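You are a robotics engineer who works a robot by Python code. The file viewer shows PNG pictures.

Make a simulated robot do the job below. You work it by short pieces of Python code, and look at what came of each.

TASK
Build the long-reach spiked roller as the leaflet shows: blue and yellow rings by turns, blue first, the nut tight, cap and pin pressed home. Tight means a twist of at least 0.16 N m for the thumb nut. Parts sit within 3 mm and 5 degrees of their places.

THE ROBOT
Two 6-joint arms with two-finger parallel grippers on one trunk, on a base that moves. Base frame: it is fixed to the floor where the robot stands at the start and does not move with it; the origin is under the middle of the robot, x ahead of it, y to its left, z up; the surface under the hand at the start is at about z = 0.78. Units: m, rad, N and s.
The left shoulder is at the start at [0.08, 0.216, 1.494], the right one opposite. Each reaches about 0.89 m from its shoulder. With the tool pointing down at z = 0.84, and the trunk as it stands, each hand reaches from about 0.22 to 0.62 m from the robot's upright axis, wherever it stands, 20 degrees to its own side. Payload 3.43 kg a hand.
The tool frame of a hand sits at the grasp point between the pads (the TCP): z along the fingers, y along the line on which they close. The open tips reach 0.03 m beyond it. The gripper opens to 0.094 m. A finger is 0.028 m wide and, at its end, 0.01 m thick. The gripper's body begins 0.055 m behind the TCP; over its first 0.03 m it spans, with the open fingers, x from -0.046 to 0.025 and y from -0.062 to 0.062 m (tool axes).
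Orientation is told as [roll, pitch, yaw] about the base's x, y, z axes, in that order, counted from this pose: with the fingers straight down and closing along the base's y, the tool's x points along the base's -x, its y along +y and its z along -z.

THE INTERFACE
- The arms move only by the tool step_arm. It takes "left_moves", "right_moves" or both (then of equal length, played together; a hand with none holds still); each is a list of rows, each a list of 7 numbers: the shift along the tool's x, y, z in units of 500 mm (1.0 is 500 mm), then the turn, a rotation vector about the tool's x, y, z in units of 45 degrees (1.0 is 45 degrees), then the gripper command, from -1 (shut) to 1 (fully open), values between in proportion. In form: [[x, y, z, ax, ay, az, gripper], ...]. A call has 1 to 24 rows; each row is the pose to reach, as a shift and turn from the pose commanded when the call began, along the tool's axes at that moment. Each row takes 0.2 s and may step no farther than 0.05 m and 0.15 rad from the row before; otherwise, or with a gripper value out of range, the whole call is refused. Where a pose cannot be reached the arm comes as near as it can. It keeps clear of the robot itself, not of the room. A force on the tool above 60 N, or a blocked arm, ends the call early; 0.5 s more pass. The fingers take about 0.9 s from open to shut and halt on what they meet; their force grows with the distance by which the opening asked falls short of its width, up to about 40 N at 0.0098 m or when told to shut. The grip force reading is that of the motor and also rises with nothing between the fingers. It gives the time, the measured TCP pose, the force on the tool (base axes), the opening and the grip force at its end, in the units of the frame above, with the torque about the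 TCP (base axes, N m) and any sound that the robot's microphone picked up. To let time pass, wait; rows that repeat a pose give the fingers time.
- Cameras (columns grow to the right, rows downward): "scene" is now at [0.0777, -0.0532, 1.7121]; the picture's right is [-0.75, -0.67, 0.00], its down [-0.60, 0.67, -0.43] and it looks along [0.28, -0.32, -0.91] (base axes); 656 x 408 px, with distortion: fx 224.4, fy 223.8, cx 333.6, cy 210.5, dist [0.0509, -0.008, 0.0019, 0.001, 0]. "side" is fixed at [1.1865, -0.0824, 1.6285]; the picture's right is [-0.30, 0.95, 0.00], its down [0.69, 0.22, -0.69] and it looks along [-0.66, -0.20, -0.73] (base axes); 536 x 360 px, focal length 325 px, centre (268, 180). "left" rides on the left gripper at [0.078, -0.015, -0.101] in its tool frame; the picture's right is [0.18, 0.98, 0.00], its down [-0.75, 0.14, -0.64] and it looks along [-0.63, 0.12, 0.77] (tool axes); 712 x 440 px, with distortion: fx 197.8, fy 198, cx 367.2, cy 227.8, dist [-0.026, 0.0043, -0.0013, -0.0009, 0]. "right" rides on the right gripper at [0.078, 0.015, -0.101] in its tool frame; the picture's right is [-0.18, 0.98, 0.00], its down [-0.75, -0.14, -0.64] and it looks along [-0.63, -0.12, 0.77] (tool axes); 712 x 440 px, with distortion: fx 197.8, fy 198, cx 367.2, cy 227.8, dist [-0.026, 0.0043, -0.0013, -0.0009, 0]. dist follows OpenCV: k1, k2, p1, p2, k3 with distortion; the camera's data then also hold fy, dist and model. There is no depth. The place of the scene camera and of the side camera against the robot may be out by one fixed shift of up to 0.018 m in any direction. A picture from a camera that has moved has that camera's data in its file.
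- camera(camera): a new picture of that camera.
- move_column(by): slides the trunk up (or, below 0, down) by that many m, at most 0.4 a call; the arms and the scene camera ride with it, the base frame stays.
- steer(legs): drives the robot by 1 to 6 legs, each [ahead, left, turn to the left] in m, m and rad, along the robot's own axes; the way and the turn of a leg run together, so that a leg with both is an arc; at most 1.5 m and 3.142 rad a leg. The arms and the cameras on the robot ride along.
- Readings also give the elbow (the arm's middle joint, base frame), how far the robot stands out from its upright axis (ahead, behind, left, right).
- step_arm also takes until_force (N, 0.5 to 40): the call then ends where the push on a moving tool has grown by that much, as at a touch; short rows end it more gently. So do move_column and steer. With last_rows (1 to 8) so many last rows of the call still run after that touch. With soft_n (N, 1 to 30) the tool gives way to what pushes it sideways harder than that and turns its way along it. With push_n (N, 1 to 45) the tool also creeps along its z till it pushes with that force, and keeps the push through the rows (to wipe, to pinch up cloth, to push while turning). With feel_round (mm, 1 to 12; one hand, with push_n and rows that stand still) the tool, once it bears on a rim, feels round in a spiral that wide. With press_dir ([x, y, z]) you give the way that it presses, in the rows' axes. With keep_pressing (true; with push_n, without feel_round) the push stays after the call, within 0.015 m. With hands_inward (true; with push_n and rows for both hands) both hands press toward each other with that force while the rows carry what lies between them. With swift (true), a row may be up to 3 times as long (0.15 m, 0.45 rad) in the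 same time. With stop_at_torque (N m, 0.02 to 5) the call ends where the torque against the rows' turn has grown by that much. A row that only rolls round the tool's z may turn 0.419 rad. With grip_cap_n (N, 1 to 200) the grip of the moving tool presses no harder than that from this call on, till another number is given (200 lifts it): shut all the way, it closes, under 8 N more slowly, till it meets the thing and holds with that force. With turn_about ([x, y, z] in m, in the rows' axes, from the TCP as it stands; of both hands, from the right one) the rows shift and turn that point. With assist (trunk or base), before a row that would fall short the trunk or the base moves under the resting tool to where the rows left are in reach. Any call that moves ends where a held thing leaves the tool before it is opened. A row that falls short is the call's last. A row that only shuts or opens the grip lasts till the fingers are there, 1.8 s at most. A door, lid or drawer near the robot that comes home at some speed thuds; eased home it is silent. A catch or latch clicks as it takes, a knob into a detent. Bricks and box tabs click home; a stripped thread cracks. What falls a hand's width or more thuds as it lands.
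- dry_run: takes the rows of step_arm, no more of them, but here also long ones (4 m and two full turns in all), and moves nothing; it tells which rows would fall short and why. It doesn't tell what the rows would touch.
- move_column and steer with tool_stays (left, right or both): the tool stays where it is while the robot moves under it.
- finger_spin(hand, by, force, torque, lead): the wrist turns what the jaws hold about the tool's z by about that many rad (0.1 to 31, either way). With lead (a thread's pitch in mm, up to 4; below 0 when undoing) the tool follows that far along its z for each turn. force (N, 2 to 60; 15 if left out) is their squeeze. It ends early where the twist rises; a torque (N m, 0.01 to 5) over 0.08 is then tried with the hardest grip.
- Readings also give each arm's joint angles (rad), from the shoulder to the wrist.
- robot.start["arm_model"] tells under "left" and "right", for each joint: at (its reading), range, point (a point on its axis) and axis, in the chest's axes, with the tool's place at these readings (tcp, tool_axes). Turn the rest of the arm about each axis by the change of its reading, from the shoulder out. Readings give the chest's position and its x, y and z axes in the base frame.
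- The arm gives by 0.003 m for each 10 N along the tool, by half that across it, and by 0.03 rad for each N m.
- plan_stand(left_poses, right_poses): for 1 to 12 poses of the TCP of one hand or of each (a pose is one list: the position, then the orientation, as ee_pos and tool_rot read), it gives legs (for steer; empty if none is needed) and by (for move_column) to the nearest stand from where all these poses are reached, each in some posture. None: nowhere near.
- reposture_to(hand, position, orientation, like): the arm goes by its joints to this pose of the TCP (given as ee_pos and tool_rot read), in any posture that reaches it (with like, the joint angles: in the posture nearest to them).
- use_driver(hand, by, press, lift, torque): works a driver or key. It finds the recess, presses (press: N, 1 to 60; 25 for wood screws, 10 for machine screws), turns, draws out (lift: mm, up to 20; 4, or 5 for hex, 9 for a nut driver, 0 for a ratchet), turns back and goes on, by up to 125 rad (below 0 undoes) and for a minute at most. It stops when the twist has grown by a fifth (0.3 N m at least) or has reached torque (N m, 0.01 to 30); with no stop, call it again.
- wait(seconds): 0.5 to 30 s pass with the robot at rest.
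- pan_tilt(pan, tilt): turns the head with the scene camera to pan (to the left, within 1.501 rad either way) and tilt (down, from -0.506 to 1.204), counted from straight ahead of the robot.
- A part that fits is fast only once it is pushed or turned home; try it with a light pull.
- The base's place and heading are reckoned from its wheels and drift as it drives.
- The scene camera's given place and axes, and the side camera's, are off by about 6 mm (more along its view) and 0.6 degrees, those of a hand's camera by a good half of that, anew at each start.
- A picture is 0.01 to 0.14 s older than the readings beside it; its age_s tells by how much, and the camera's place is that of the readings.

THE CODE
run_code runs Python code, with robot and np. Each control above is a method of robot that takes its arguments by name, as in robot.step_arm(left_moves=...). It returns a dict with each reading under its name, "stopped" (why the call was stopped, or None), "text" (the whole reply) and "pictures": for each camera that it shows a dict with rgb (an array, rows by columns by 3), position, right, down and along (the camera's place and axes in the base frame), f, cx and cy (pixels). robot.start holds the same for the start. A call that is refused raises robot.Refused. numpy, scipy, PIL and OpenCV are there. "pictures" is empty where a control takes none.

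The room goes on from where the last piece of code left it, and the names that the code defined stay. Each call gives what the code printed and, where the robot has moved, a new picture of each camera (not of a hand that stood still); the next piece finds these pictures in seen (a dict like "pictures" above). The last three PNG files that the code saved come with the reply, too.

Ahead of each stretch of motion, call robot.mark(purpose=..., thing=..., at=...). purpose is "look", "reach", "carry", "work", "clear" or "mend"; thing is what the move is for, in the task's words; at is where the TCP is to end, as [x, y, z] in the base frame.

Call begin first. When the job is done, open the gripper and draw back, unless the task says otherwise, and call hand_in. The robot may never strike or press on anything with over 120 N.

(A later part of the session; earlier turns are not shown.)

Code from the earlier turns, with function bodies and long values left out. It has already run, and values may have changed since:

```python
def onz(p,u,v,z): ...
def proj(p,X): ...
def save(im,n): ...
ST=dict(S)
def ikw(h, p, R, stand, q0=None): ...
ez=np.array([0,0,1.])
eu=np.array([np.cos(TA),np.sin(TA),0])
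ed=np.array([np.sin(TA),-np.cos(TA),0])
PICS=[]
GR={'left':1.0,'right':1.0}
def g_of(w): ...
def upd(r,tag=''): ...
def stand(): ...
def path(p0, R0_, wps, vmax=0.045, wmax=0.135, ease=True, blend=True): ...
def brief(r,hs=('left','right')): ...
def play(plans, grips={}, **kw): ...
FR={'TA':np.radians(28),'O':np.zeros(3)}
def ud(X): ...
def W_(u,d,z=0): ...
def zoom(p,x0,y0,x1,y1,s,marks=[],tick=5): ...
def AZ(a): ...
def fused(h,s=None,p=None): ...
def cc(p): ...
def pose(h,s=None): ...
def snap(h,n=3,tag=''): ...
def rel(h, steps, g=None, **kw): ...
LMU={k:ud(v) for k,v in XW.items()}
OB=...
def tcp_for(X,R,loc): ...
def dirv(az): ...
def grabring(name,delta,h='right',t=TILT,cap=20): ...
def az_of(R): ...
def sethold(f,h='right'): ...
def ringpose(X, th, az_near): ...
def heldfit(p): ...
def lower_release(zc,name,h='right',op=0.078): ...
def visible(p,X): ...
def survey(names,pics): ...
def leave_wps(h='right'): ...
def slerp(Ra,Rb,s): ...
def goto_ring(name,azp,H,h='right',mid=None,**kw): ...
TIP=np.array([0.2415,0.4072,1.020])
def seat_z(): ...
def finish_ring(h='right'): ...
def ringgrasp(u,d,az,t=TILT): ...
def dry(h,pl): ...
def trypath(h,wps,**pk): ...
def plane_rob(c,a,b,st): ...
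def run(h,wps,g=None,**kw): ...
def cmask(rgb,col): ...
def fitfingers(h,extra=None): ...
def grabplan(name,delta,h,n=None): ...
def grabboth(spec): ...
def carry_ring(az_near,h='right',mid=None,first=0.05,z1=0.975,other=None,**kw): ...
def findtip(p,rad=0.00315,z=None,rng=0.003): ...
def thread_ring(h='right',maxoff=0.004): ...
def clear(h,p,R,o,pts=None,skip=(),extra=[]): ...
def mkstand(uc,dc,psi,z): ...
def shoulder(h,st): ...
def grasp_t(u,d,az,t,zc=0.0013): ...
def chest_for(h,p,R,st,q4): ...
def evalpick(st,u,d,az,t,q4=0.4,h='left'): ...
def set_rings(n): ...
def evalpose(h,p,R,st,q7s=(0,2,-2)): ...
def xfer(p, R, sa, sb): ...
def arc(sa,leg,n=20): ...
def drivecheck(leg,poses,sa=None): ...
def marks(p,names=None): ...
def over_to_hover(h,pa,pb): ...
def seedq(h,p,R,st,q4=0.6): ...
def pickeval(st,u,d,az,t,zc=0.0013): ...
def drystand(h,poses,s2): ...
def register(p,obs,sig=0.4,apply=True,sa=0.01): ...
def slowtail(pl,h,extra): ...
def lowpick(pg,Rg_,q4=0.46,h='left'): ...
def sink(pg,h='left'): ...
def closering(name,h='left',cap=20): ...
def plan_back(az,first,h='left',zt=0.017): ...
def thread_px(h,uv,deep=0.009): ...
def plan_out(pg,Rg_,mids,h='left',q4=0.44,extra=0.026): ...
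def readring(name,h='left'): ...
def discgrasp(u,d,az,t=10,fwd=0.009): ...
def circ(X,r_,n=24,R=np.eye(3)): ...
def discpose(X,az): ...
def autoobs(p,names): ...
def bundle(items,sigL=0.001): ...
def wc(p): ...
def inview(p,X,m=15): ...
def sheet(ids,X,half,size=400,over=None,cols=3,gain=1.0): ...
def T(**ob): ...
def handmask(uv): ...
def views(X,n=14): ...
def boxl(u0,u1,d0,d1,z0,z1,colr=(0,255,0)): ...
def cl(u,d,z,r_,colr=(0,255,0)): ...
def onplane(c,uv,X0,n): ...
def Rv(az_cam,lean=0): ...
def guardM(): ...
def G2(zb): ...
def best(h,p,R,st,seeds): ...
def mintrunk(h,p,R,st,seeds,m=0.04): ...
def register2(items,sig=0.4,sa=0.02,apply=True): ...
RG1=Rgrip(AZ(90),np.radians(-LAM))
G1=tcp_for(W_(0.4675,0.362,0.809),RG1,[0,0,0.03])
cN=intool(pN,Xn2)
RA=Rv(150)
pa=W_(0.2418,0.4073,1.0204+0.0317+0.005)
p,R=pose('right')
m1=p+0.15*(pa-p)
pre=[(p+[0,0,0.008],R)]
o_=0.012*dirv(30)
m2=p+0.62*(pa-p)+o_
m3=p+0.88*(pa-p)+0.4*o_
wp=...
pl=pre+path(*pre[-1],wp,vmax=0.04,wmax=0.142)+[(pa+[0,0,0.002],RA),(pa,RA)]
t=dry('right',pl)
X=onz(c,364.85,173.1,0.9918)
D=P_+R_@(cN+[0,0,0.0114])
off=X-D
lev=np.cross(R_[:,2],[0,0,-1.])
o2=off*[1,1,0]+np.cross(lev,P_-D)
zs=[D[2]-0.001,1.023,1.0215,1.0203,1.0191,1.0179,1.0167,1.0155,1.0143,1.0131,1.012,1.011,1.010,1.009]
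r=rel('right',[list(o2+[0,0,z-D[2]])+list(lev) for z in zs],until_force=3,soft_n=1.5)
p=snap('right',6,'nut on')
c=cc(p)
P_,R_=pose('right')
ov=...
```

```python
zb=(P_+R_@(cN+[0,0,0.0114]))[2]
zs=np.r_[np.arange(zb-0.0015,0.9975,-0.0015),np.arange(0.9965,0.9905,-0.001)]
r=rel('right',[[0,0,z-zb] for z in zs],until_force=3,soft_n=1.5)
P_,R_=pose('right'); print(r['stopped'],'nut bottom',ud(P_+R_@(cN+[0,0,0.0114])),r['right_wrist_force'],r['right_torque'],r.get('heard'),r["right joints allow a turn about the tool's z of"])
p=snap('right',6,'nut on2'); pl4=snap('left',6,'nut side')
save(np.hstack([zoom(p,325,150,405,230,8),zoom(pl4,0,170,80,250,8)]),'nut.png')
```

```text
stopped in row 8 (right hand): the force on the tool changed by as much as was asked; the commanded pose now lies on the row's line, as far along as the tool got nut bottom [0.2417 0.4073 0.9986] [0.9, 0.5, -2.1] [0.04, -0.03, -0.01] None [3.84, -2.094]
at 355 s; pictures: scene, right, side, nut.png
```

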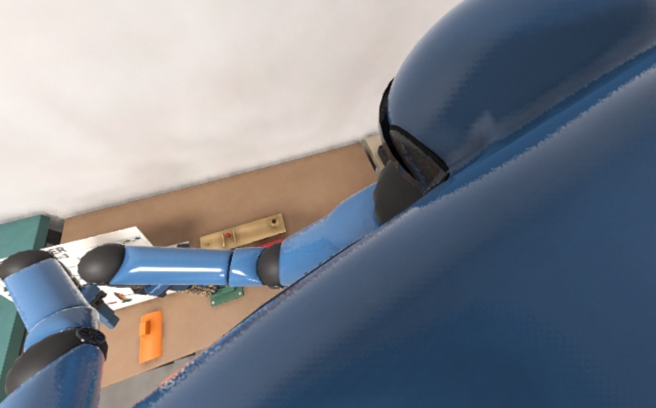

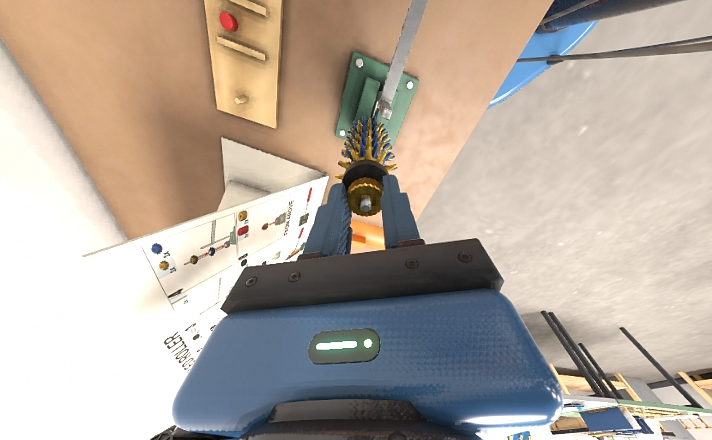

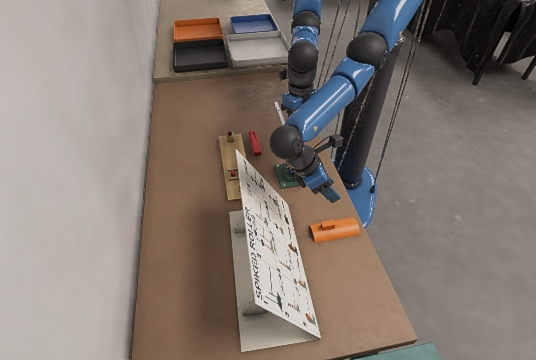

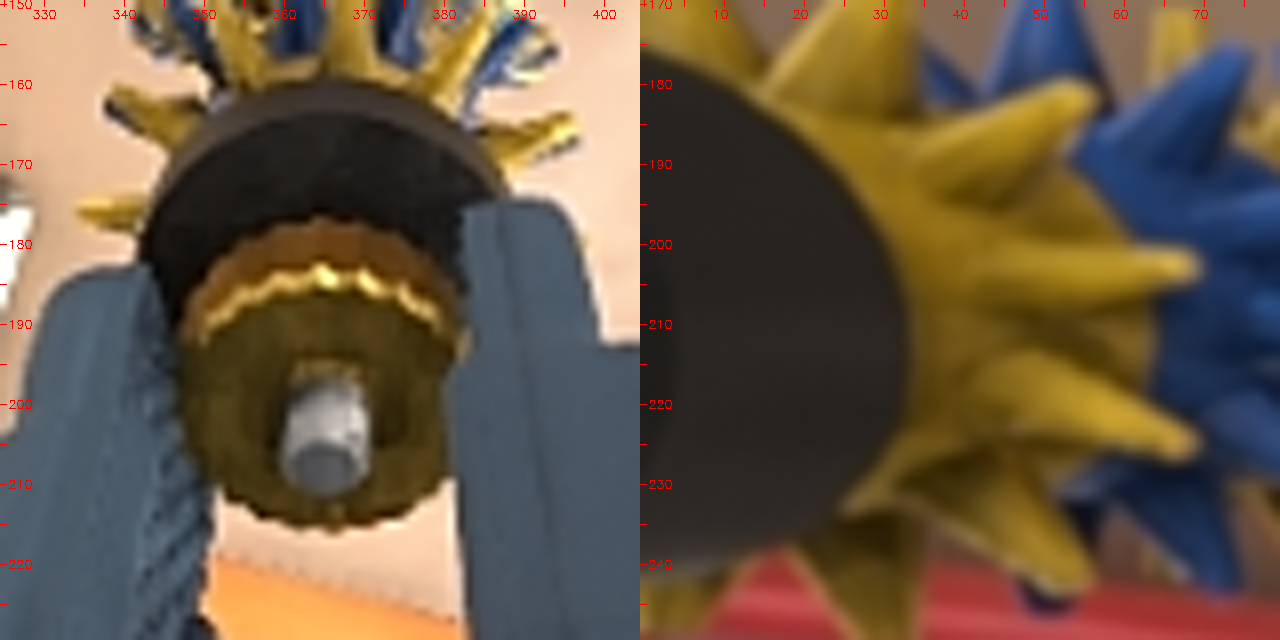

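```python
robot.mark(purpose='work',thing='thumb nut',at=list(P_-[0,0,0.0068]))
r=upd(robot.finger_spin(hand='right',by=31,force=15,torque=0.25,lead=1.25),'spin'); print(r['text']); GR['right']=g_of(r['right_opening'])
p=snap('right',6,'nut spun'); c=cc(p); P_,R_=pose('right'); print(ud(P_),az_of(R_))
ov=[(proj(c,circ(W_(0.2415,0.4073,0.9902),0.021,36)),(0,255,0),1)]
save(zoom(p,325,150,405,230,10,ov),'nut.png')
```

```text
time: 418.4
left_ee_pos: [0.5798, -0.1238, 0.9882]
left_tool_rot: [0.001, 0.609, -1.098]
left_wrist_force: [-0.4, 0.3, -0.2]
left_mean force: [-0.1, 0.02, -0.06]
left_torque: [0.02, 0.0, 0.0]
left_opening: 0.0457
left_finger_force: 0.1
left_joint angles: [0.129, 0.787, 0.0, 0.611, -0.375, -1.88, -0.684]
left_elbow: [0.3542, -0.0958, 1.2454]
right_ee_pos: [0.3936, -0.2504, 1.0269]
right_tool_rot: [0.005, -0.005, -2.512]
right_wrist_force: [0.1, 0.4, 0.2]
right_mean force: [-0.43, 0.36, -0.35]
right_torque: [0.01, 0.02, 0.01]
right_opening: 0.0438
right_finger_force: 0.0
right_joint angles: [-0.742, 0.536, 0.0, 1.3, -0.007, -1.838, 2.681]
right_elbow: [0.0836, -0.3029, 1.1844]
trunk travel left (down, up): [-0.809, 0.031]
robot x, y, heading: [-0.0833, -0.1158, -0.566]
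stands out: [0.718, 0.407, 0.394, 0.348]
chest position: [-0.0841, -0.1162, 1.4772]
chest axes: [[0.842, -0.5394, -0.0003], [0.5394, 0.842, -0.0001], [0.0003, -0.0001, 1.0]]
head pan, tilt: [-0.841, 1.131]
fingers rolled: 19.199
strokes: 7
[0.2418 0.4071 1.0269] -8.872347546322272
at 418 s; pictures: scene, right, side, nut.png
```

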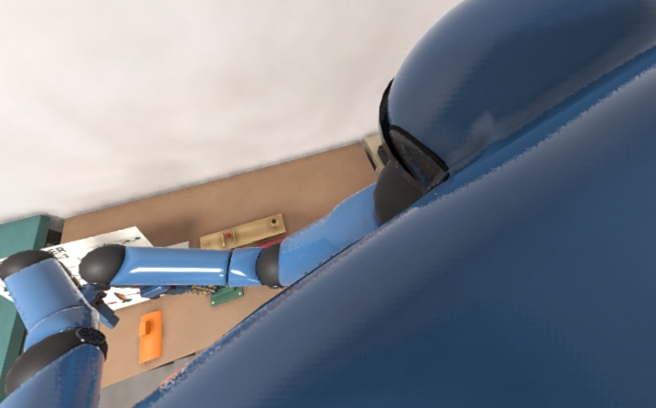

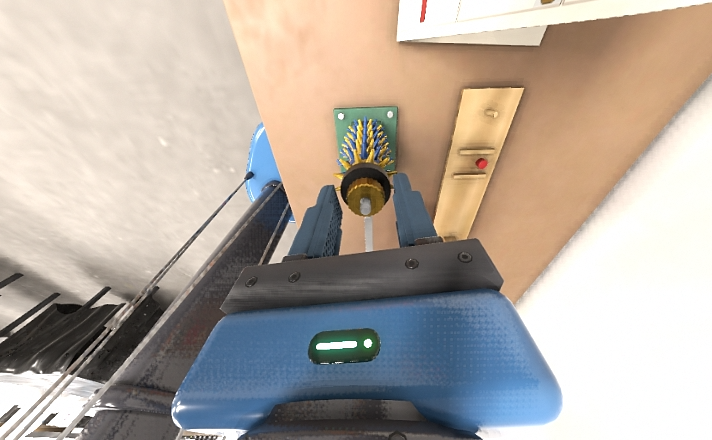

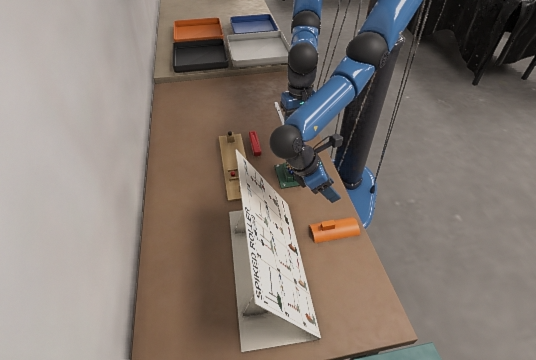

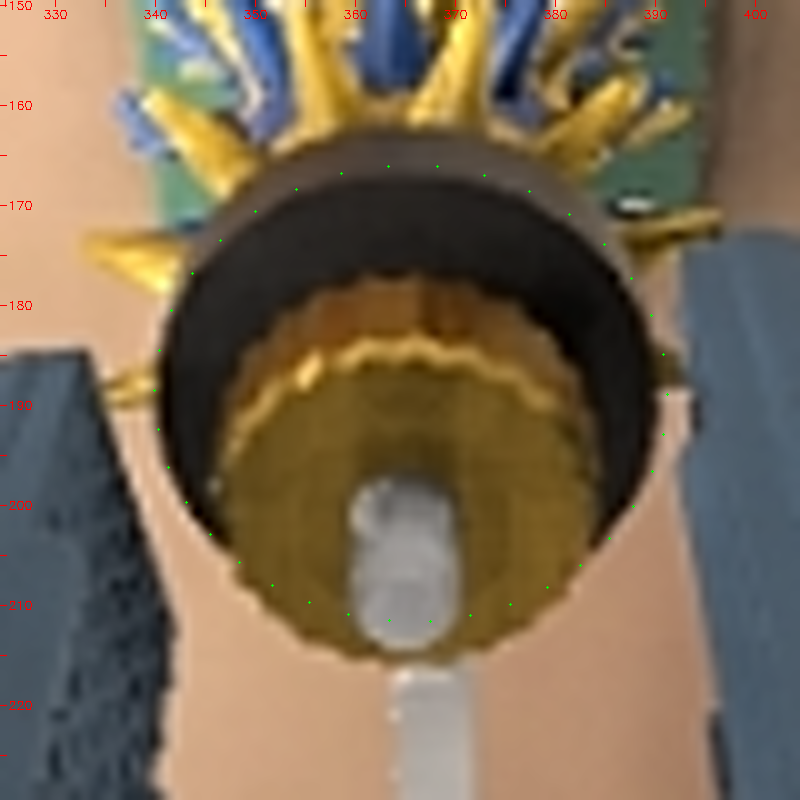

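```python
r=upd(robot.finger_spin(hand='right',by=31,force=15,torque=0.25,lead=1.25),'spin'); brief(r,['right']); GR['right']=g_of(r['right_opening'])
p=snap('right',6,'nut spun'); c=cc(p); P_,R_=pose('right'); print(ud(P_),az_of(R_))
ov=[(proj(c,circ(W_(0.2415,0.4073,0.9902),0.021,36)),(0,255,0),1)]
save(zoom(p,325,150,405,230,10,ov),'nut.png')
```

```text
t 464.9 stopped the twist at the wrist rose to the torque asked for chest z 1.4772 {}
  right ud [0.2422 0.4084 1.0254] rot [-0.002, -0.002, -0.299] F [0.6, 0.8, -0.2] T [-0.01, 0.0, 0.02] open 0.0438 grip 0.1 q [-0.74, 0.536, 0.0, 1.293, -0.002, -1.829, 0.468]
  >> ['fingers rolled: 7.086', 'strokes: 5', 'stopped: the twist at the wrist rose to the torque asked for']
[0.2423 0.4087 1.0255] -135.65538836082857
at 465 s; pictures: scene, right, side, nut.png
```

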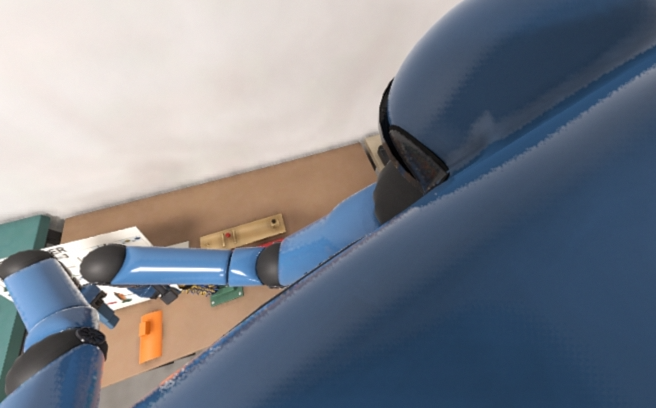

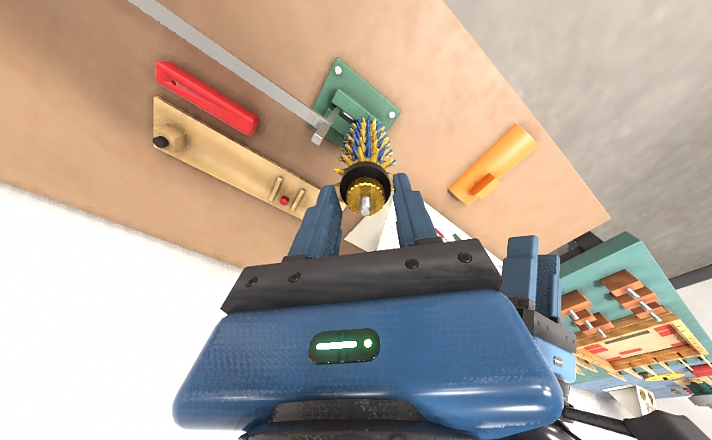

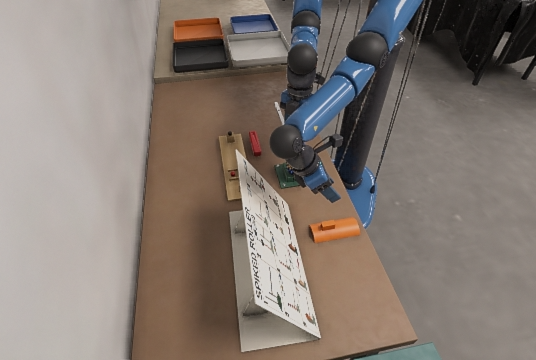

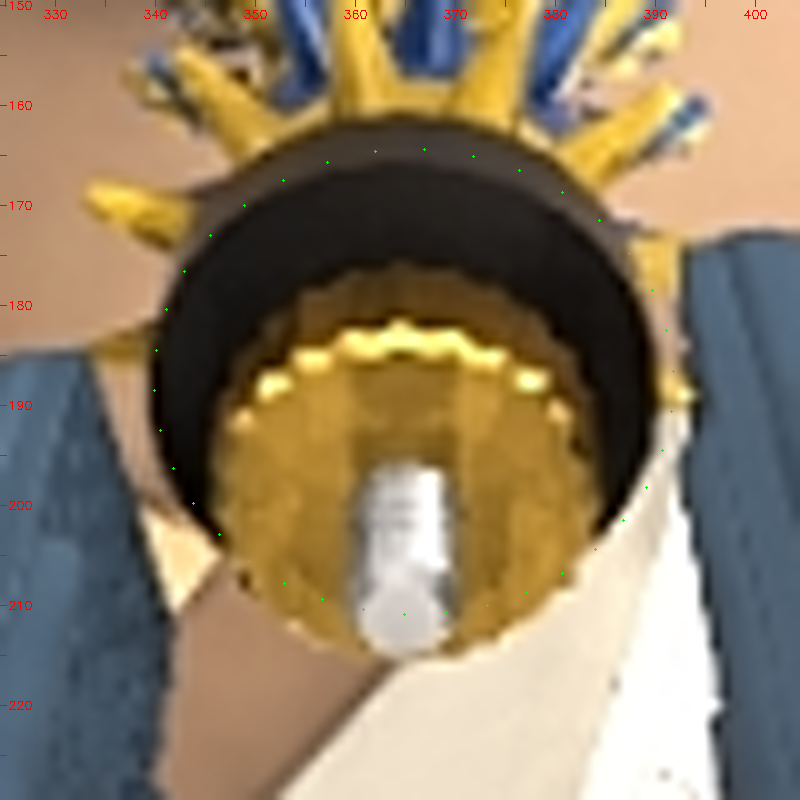

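```python
OB['nut']=(np.array([[0.2418+0.0095*np.cos(a),0.4074+0.0095*np.sin(a),0.999] for a in np.linspace(0,6.28,16)]),0.0055)
RC=Rv(180); gc=W_(0.1803,0.6116,0.8195); p,R=pose('right'); dzc=pose('left')[0][2]-G1[2]-0.027; print('trunk down by',dzc)
w1=p.copy(); w1[2]=1.06; w2=p+0.2*(gc-p); w2[2]=1.058; hv=gc+[0,0,0.027+dzc]
pl=run('right',[(w1,R),(w2,slerp(R,RC,0.25)),(hv+[0,0,0.004],RC)],dry=True,mincl=0.005,vmax=0.035)+[(hv,RC)]
robot.mark(purpose='reach',thing='red cap',at=list(gc))
gs=[GR['right']]*3+[g_of(0.029)]*(len(pl)-3)
r=play({'right':pl},{'right':gs}); assert not r['stopped']
r=upd(robot.move_column(by=-float(dzc)),'col'); brief(r)
pC=snap('right',5,'cap hover'); pG=snap('left',6,'guard hover')
ov=cl(*LMU['cap'],0.0077)+cl(LMU['cap'][0],LMU['cap'][1],0.7872,0.0077)+boxl(0.1548,0.1608,0.566,0.627,0.788,0.796,(0,0,255))+boxl(0.1993,0.2053,0.566,0.627,0.788,0.796,(0,0,255))
save(np.hstack([sheet([len(PICS)-2],W_(0.18,0.605,0.79),0.035,size=700,over=ov,cols=1),sheet([len(PICS)-1],W_(0.4675,0.352,0.81),0.04,size=700,over=boxl(0.4588,0.4762,0.338,0.378,0.801,0.8216),cols=1)]),'cap.png')
```

```text
trunk down by 0.12770266900068641
right rows 10 err 0.0000 margin [1.13 1.47 0.84 2.86 0.08 2.32] end q [-0.36  0.69  0.    0.88  0.   -1.57 -0.68] {'axle': (0.005, 'tip'), 'tube': (0.03, 'tip'), 'rings': (0.014, 'tip'), 'disc': (0.018, 'tip'), 'nut': (0.009, 'tip')}
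Traceback (most recent call last):
  File "code171", line 4, in <module>
    pl=run('right',[(w1,R),(w2,slerp(R,RC,0.25)),(hv+[0,0,0.004],RC)],dry=True,mincl=0.005,vmax=0.035)+[(hv,RC)]
       ~~~^^^^^^^^^^^^^^^^^^^^^^^^^^^^^^^^^^^^^^^^^^^^^^^^^^^^^^^^^^^^^^^^^^^^^^^^^^^^^^^^^^^^^^^^^^^^
  File "code67", line 5, in run
    pl=_run0(h,wps,dry=True,**pk); t=dry(h,pl)
  File "code47", line 15, in run
    assert em<0.002 and min(v[0] for v in cl.values())>=mincl,'path not ok'
           ^^^^^^^^^^^^^^^^^^^^^^^^^^^^^^^^^^^^^^^^^^^^^^^^^^
AssertionError: path not ok
at 465 s; pictures: none, as the robot has not moved
```

```python
w1=p.copy(); w1[2]=1.064; w2=p+0.22*(gc-p)+0.012*dirv(30); w2[2]=1.064
pl=run('right',[(p+[0,0,0.025],R),(w1+0.004*dirv(60),R),(w2,slerp(R,RC,0.25)),(hv+[0,0,0.004],RC)],dry=True,mincl=0.006,vmax=0.035)+[(hv,RC)]
robot.mark(purpose='reach',thing='red cap',at=list(gc))
gs=[GR['right']]*4+[g_of(0.029)]*(len(pl)-4)
r=play({'right':pl},{'right':gs}); assert not r['stopped']
r=upd(robot.move_column(by=-float(dzc)),'col'); brief(r)
pC=snap('right',5,'cap hover'); pG=snap('left',6,'guard hover')
ov=cl(*LMU['cap'],0.0077)+cl(LMU['cap'][0],LMU['cap'][1],0.7872,0.0077)+boxl(0.1548,0.1608,0.566,0.627,0.788,0.796,(0,0,255))+boxl(0.1993,0.2053,0.566,0.627,0.788,0.796,(0,0,255))
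save(np.hstack([sheet([len(PICS)-2],W_(0.18,0.605,0.79),0.035,size=700,over=ov,cols=1),sheet([len(PICS)-1],W_(0.4675,0.352,0.81),0.04,size=700,over=boxl(0.4588,0.4762,0.338,0.378,0.801,0.8216),cols=1)]),'cap.png')
```

```text
right rows 10 err 0.0000 margin [1.13 1.47 0.84 2.86 0.08 2.32] end q [-0.36  0.69  0.    0.88  0.   -1.57 -0.68] {'axle': (0.012, 'tip'), 'tube': (0.03, 'tip'), 'rings': (0.014, 'tip'), 'disc': (0.018, 'tip'), 'nut': (0.009, 'tip')}
t 469.6 stopped None chest z 1.3514 {}
  left ud [0.4656 0.3792 0.8601] rot [0.001, 0.609, -1.098] F [-0.7, 0.5, -0.3] T [-0.03, 0.0, 0.02] open 0.0457 grip 0.1 q [0.131, 0.787, 0.0, 0.611, -0.377, -1.881, -0.684]
  right ud [0.1812 0.6109 0.847 ] rot [0.004, -0.002, 0.473] F [0.8, 0.6, 0.0] T [-0.01, 0.0, -0.01] open 0.0287 grip 0.0 q [-0.361, 0.698, 0.0, 0.848, 0.002, -1.548, -0.681]
at 470 s; pictures: scene, right, left, side, cap.png
```

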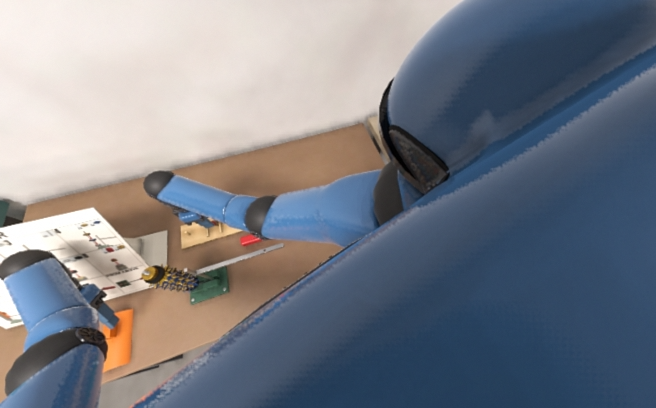

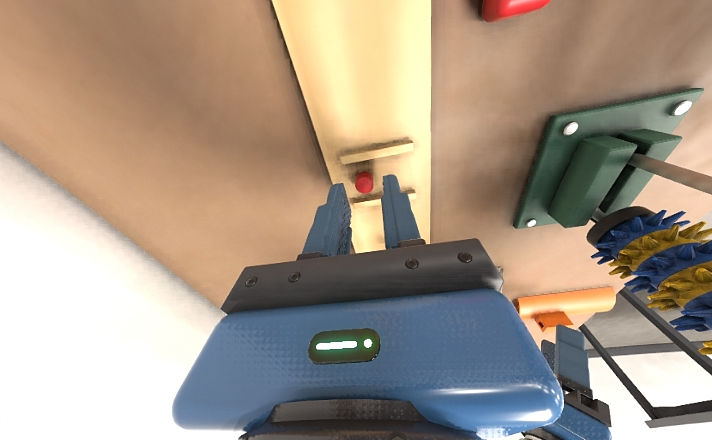

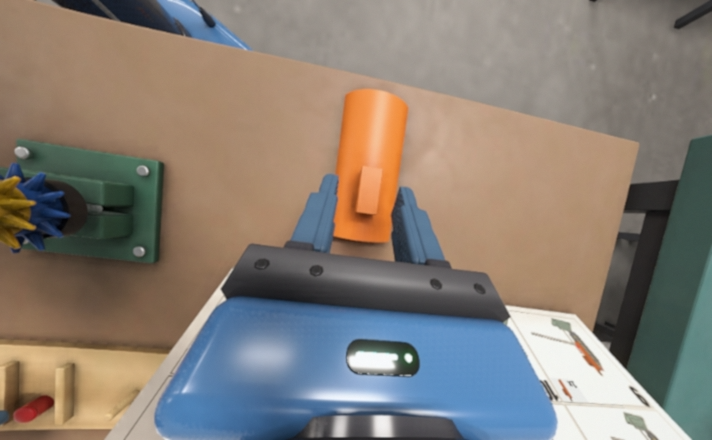

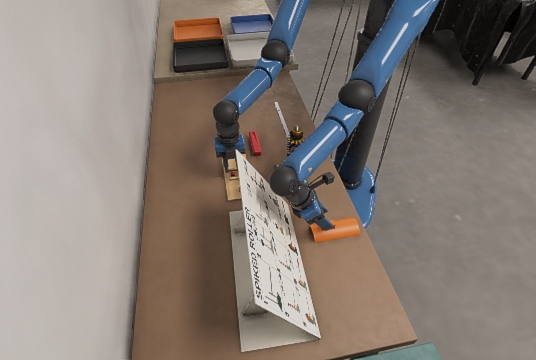

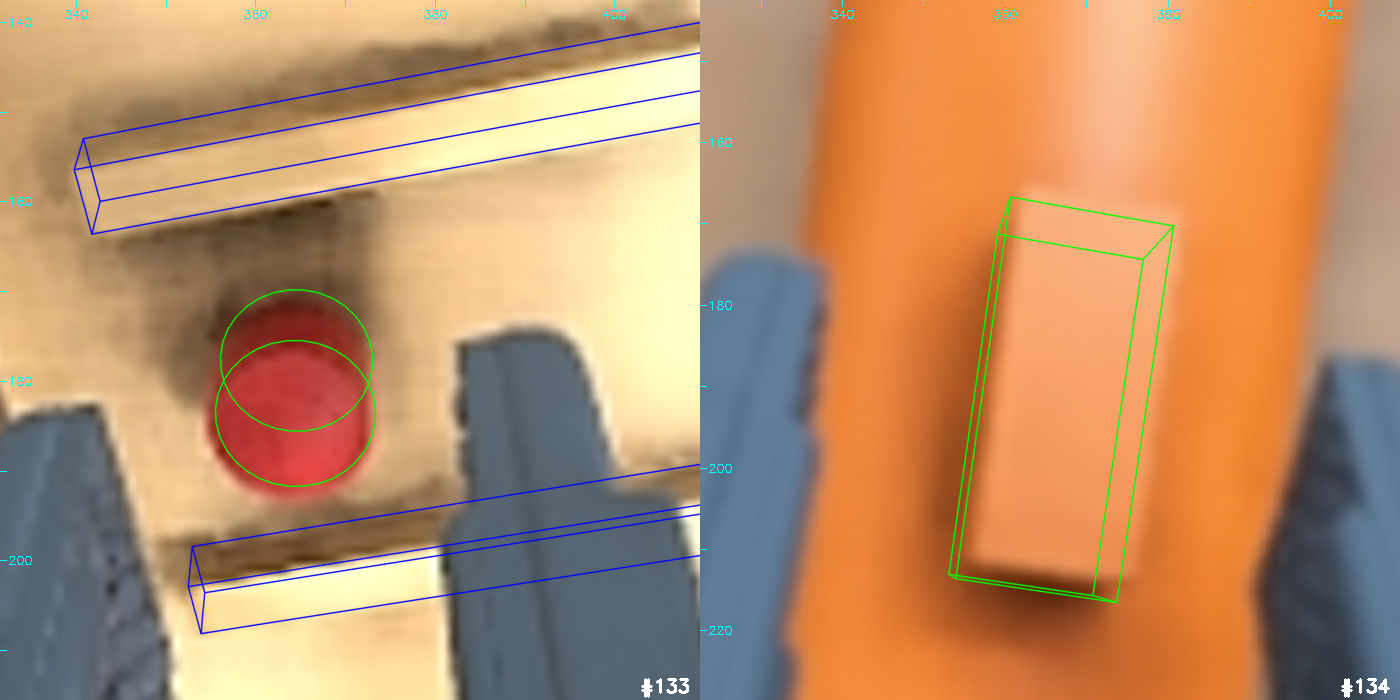

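```python
Xc=onz(cc(pC),364.2,184.8,0.7987); print('cap',ud(Xc))
Cs=np.array([ud(onz(cc(pG),*uv,0.8216)) for uv in [(362.2,165),(382,168.3),(355.5,210.7),(376,213.8)]]); print(Cs)
us=Cs[:,0].mean(); dlo=Cs[:2,1].mean(); yaw=np.degrees(np.arctan2(Cs[2:,0].mean()-Cs[:2,0].mean(),Cs[2:,1].mean()-dlo)); print(us,dlo,Cs[2:,1].mean(),'yaw',yaw)
dmid=Cs[:,1].mean(); G1=tcp_for(W_(us,dmid+0.0095,0.8105),RG1,[0,0,0.03]); PL,RL=pose('left'); PR,RR=pose('right')
H=PL[2]-G1[2]; tl=G1+[0,0,H]; tr=np.array([Xc[0],Xc[1],0.8195+H])-0.0006*eu
print('left move',ud(FR['O']+tl-PL),'right move',ud(FR['O']+tr-PR),'H',H)
s_=stand(); s_[3]-=H; q,e,pts=ikw('left',G1,RG1,s_,np.array(ST['left_joint angles'])); print(q.round(2),e,{k:(round(float(v[0]),3),v[1]) for k,v in clear('left',G1,RG1,0.045,pts).items() if v[0]<0.06})
r=play({'left':[(PL+0.6*(tl-PL),RG1),(tl,RG1)],'right':[(PR+0.6*(tr-PR),RC),(tr,RC)]})
H2=0.5*((pose('left')[0][2]-G1[2])+(pose('right')[0][2]-0.8195))
r=upd(robot.move_column(by=-float(H2),until_force=3),'col'); brief(r)
print('left err',(ud(FR['O']+pose('left')[0]-G1)*1000).round(1),'right',ud(pose('right')[0]),ud(Xc))
pC=snap('right',4,'cap low'); pG=snap('left',4,'guard low')
save(np.hstack([zoom(pC,325,160,405,240,8),zoom(pG,325,160,405,240,8)]),'cap.png')
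```

```text
cap [0.1816 0.6123 0.7987]
[[0.4599 0.3364 0.8216]
 [0.4771 0.3362 0.8216]
 [0.4598 0.3753 0.8216]
 [0.4778 0.3754 0.8216]]
0.4686438199787822 0.33627059853686386 0.37535604013156504 yaw 0.4933089849886867
left move [0.0031 0.0025 0.    ] right move [-0.0004  0.0012 -0.0007] H 0.02609160274872091
[ 0.13  0.82  0.    0.53 -0.37 -1.84 -0.67] 1.1698854084005419e-05 {'leaflet': (0.024, 'wrist'), 'guard': (0.006, 'tip'), 'socket': (0.013, 'tip')}
t 472.7 stopped None chest z 1.3239 {}
  left ud [0.4683 0.3831 0.8335] rot [0.0, 0.609, -1.099] F [-0.1, -0.9, -0.1] T [0.0, 0.04, 0.0] open 0.0457 grip 0.1 q [0.131, 0.815, 0.0, 0.552, -0.374, -1.852, -0.672]
  right ud [0.1807 0.6112 0.8183] rot [-0.003, 0.004, 0.471] F [0.8, -0.2, 0.6] T [0.01, -0.02, 0.01] open 0.0287 grip 0.1 q [-0.363, 0.696, 0.0, 0.848, -0.005, -1.543, -0.679]
left err [-0.5 -0.1 -1.4] right [0.1808 0.6111 0.8186] [0.1816 0.6123 0.7987]
at 473 s; pictures: scene, right, left, side, cap.png
```

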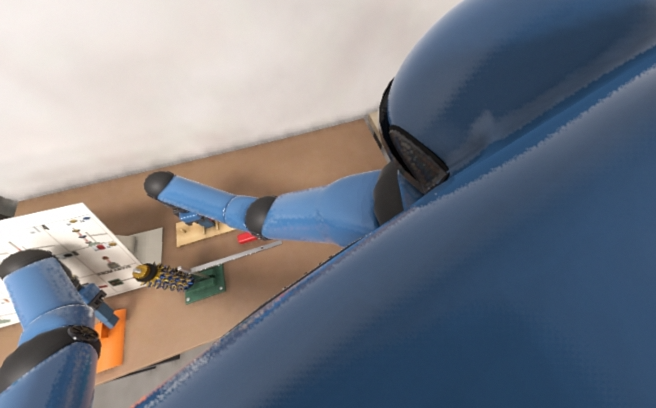

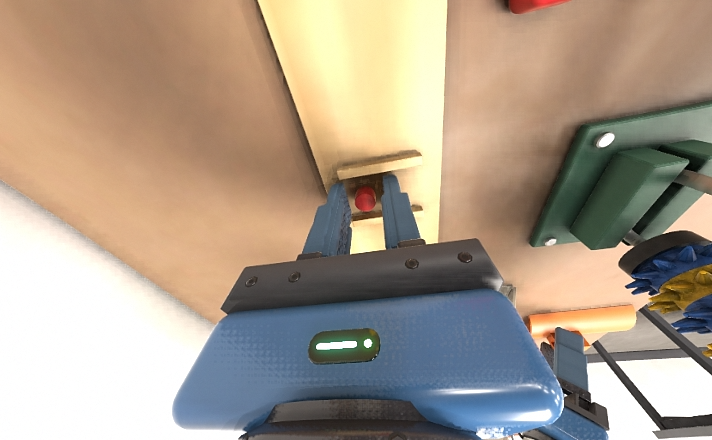

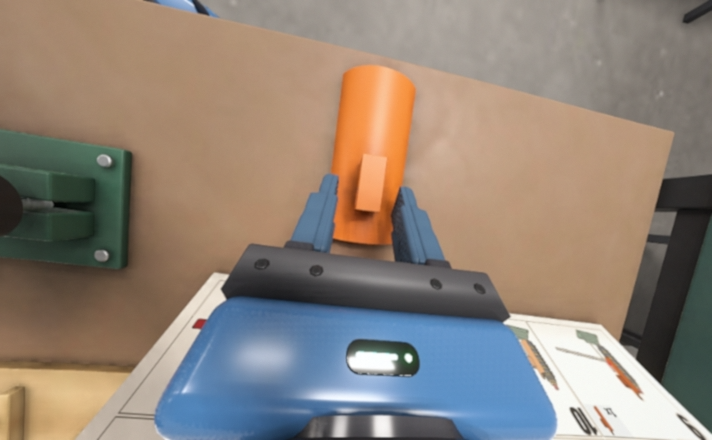

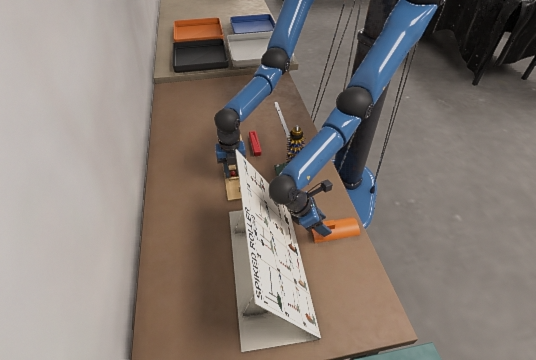

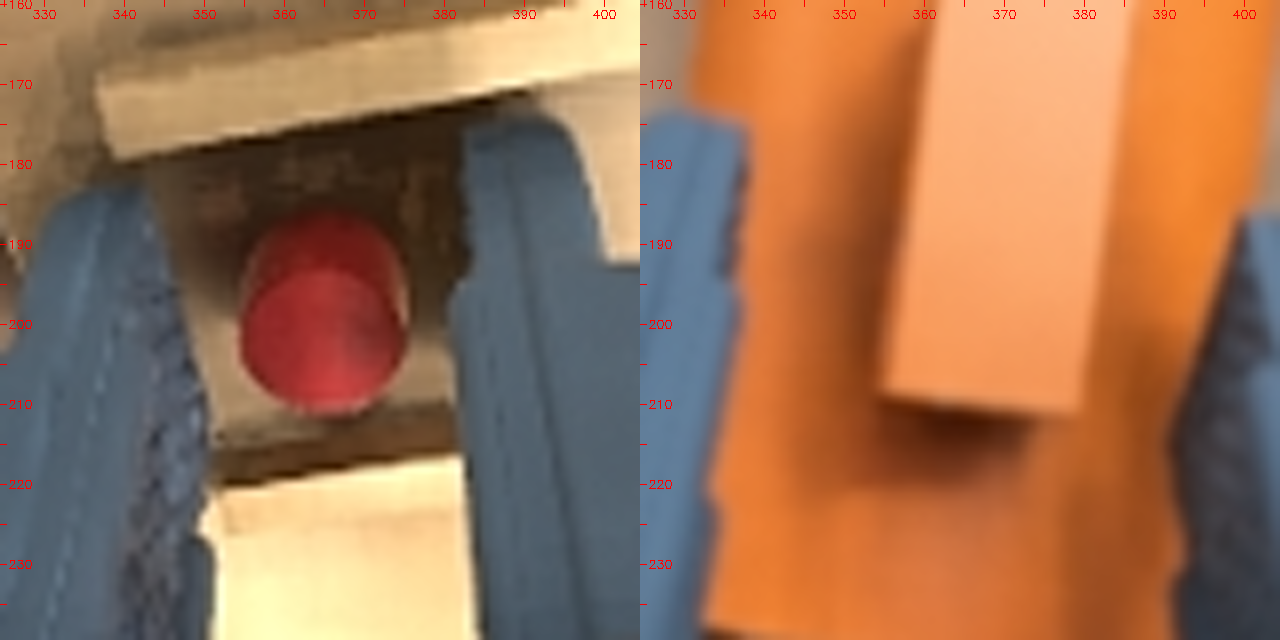

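```python
PL,RL=pose('left'); PR,RR=pose('right'); ql=PL+[0,0,0.001]+0.0005*eu
r=play({'left':[(ql,RL),(ql,RL)],'right':[(PR,RR),(PR,RR)]},{'left':[GR['left'],-1],'right':[GR['right'],-1]},grip_cap_n=200); brief(r)
pC=snap('right',6,'cap grip'); pG=snap('left',8,'guard grip')
save(np.hstack([zoom(pC,335,170,395,230,12),zoom(pG,340,145,400,225,9)]),'cap.png')
save(zoom(pG,315,55,430,260,5),'guard.png')
```

```text
t 473.8 stopped None chest z 1.3239 {}
  left ud [0.4685 0.3814 0.8335] rot [0.001, 0.612, -1.099] F [0.4, 0.0, 0.7] T [0.03, -0.01, 0.02] open 0.0173 grip 39.8 q [0.133, 0.815, 0.0, 0.552, -0.374, -1.85, -0.674]
  right ud [0.1809 0.6116 0.8181] rot [-0.003, 0.004, 0.471] F [0.0, 0.0, -0.4] T [-0.02, 0.0, -0.01] open 0.0144 grip 40.1 q [-0.363, 0.698, 0.0, 0.843, -0.005, -1.541, -0.679]
  >> ["left joints allow a turn about the tool's z of: [2.269, -3.665]", "right joints allow a turn about the tool's z of: [3.665, -2.269]"]
at 474 s; pictures: scene, right, left, side, cap.png, guard.png
```

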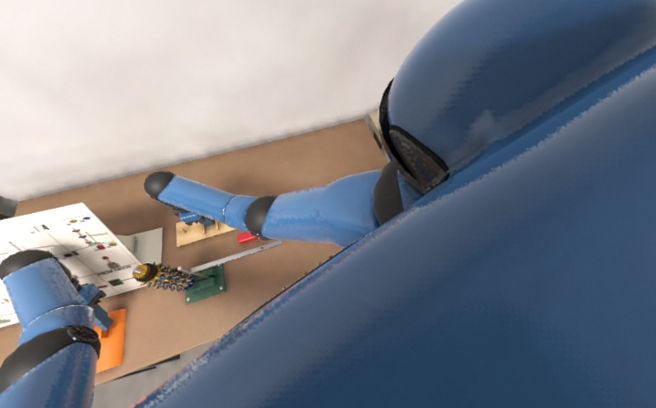

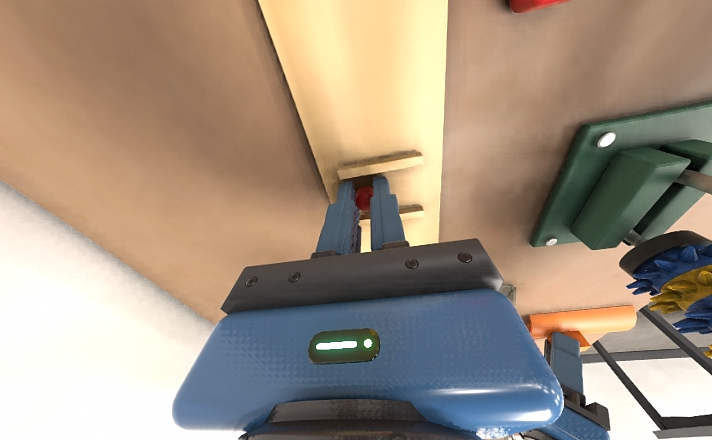

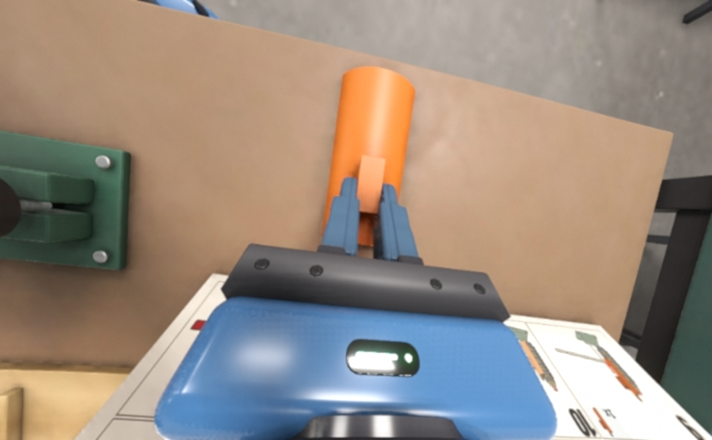

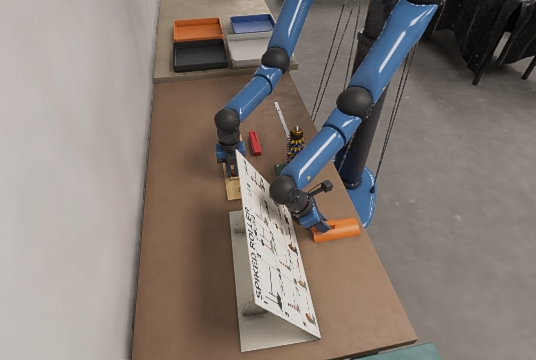

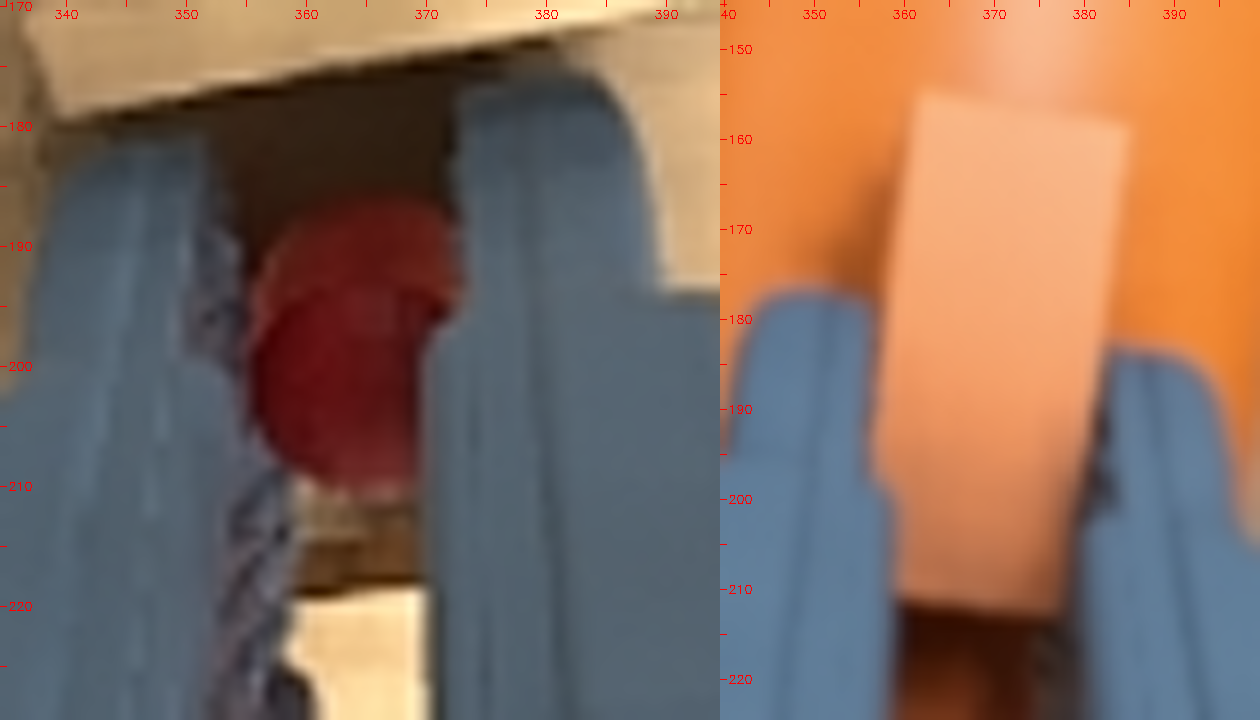

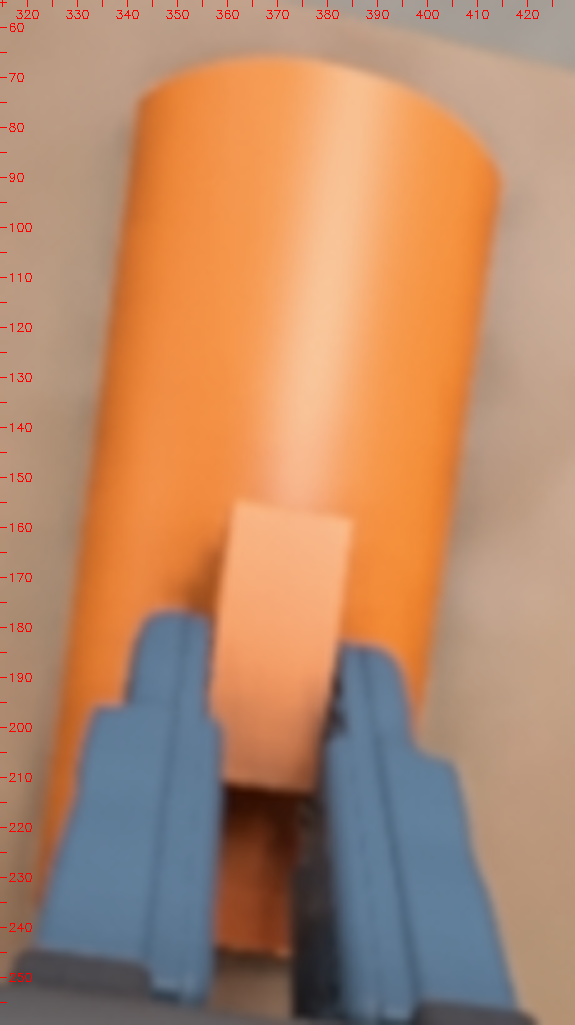

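```python
P0,R0=fused('right',pC['st'],pC); cC=R0.T@(onz(cc(pC),365.3,202.0,0.7987)-P0); nC=R0.T@ez; print('cap top in tool',cC)
P0,R0=fused('left',pG['st'],pG); c=cc(pG); A_,B_,F_=[onz(c,*uv,0.8216) for uv in ((361.5,154.8),(385,158.3),(368,212.3))]; print(ud(A_),ud(B_),ud(F_))
tipg=onz(c,*(378.5,82),0.782); print('lower end mid',ud(onz(c,342.2,75,0.783)),ud(onz(c,414.3,89.5,0.783)))
mouth=(A_+B_)/2-[0,0,0.0089]; cG=R0.T@(mouth-P0); RGh=R0.T@np.array([eu,ed,ez]).T; print('socket mouth in tool',cG)
robot.mark(purpose='carry',thing='red cap',at=list(W_(TIP[0],TIP[1],1.042)))
r=upd(robot.move_column(by=0.18),'col'); brief(r); assert r['left_opening']>0.016 and r['right_opening']>0.013
pa=W_(0.2416,0.4073,1.0204+0.0115+0.005)-RC@cC; p,R=pose('right'); m2=p+0.75*(pa-p); m2[2]=1.062
pl=run('right',[(m2,RC),(pa+[0,0,0.007],RC)],dry=True,mincl=0.002,vmax=0.035,skip=('cap',))+[(pa+[0,0,0.002],RC),(pa,RC)]
r=play({'right':pl}); brief(r,['right'])
p=snap('right',6,'cap over'); pl5=snap('left',8,'cap side'); c=cc(p); P_,R_=pose('right')
ov=[(proj(c,circ(W_(0.2416,0.4073,0.9912),0.021,36)),(0,255,0),1),(proj(c,circ(W_(0.2416,0.4073,1.0045),0.0142,24)),(255,0,0),1)]
save(np.hstack([zoom(p,325,135,405,225,9,marks(p)+ov),zoom(pl5,0,165,81,255,9)]),'cap.png')
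```

```text
cap top in tool [-0.0004 -0.0002  0.02  ]
[0.4605 0.3367 0.8216] [0.4775 0.3361 0.8216] [0.4711 0.3762 0.8216]
lower end mid [0.4356 0.2621 0.783 ] [0.5008 0.2603 0.783 ]
socket mouth in tool [ 0.0245 -0.      0.0433]
t 476.6 stopped None chest z 1.5028 {}
  left ud [0.4697 0.3812 1.0132] rot [-0.001, 0.612, -1.099] F [-0.2, 0.2, 0.8] T [0.02, 0.01, 0.01] open 0.0172 grip 40.2 q [0.133, 0.813, 0.0, 0.555, -0.374, -1.854, -0.675]
  right ud [0.181  0.6121 0.997 ] rot [-0.003, 0.004, 0.471] F [0.7, -0.2, -0.2] T [-0.02, -0.04, 0.03] open 0.0144 grip 39.8 q [-0.363, 0.696, 0.0, 0.848, -0.005, -1.545, -0.681]
right rows 8 err 0.0000 margin [1.13 1.49 0.87 2.86 0.14 2.34] end q [-0.74  0.54  0.    1.34  0.   -1.87 -0.31] {'axle': (0.01, 'tip'), 'rings': (0.035, 'tip'), 'nut': (0.029, 'tip')}
t 479.0 stopped None chest z 1.5028 {}
  right ud [0.2396 0.4054 1.0585] rot [-0.002, -0.003, 0.481] F [0.6, -0.4, 0.2] T [-0.02, 0.01, -0.01] open 0.0144 grip 39.8 q [-0.742, 0.529, 0.0, 1.33, -0.002, -1.855, -0.311]
  >> ["right joints allow a turn about the tool's z of: [3.316, -2.618]"]
at 479 s; pictures: scene, right, left, side, cap.png
```

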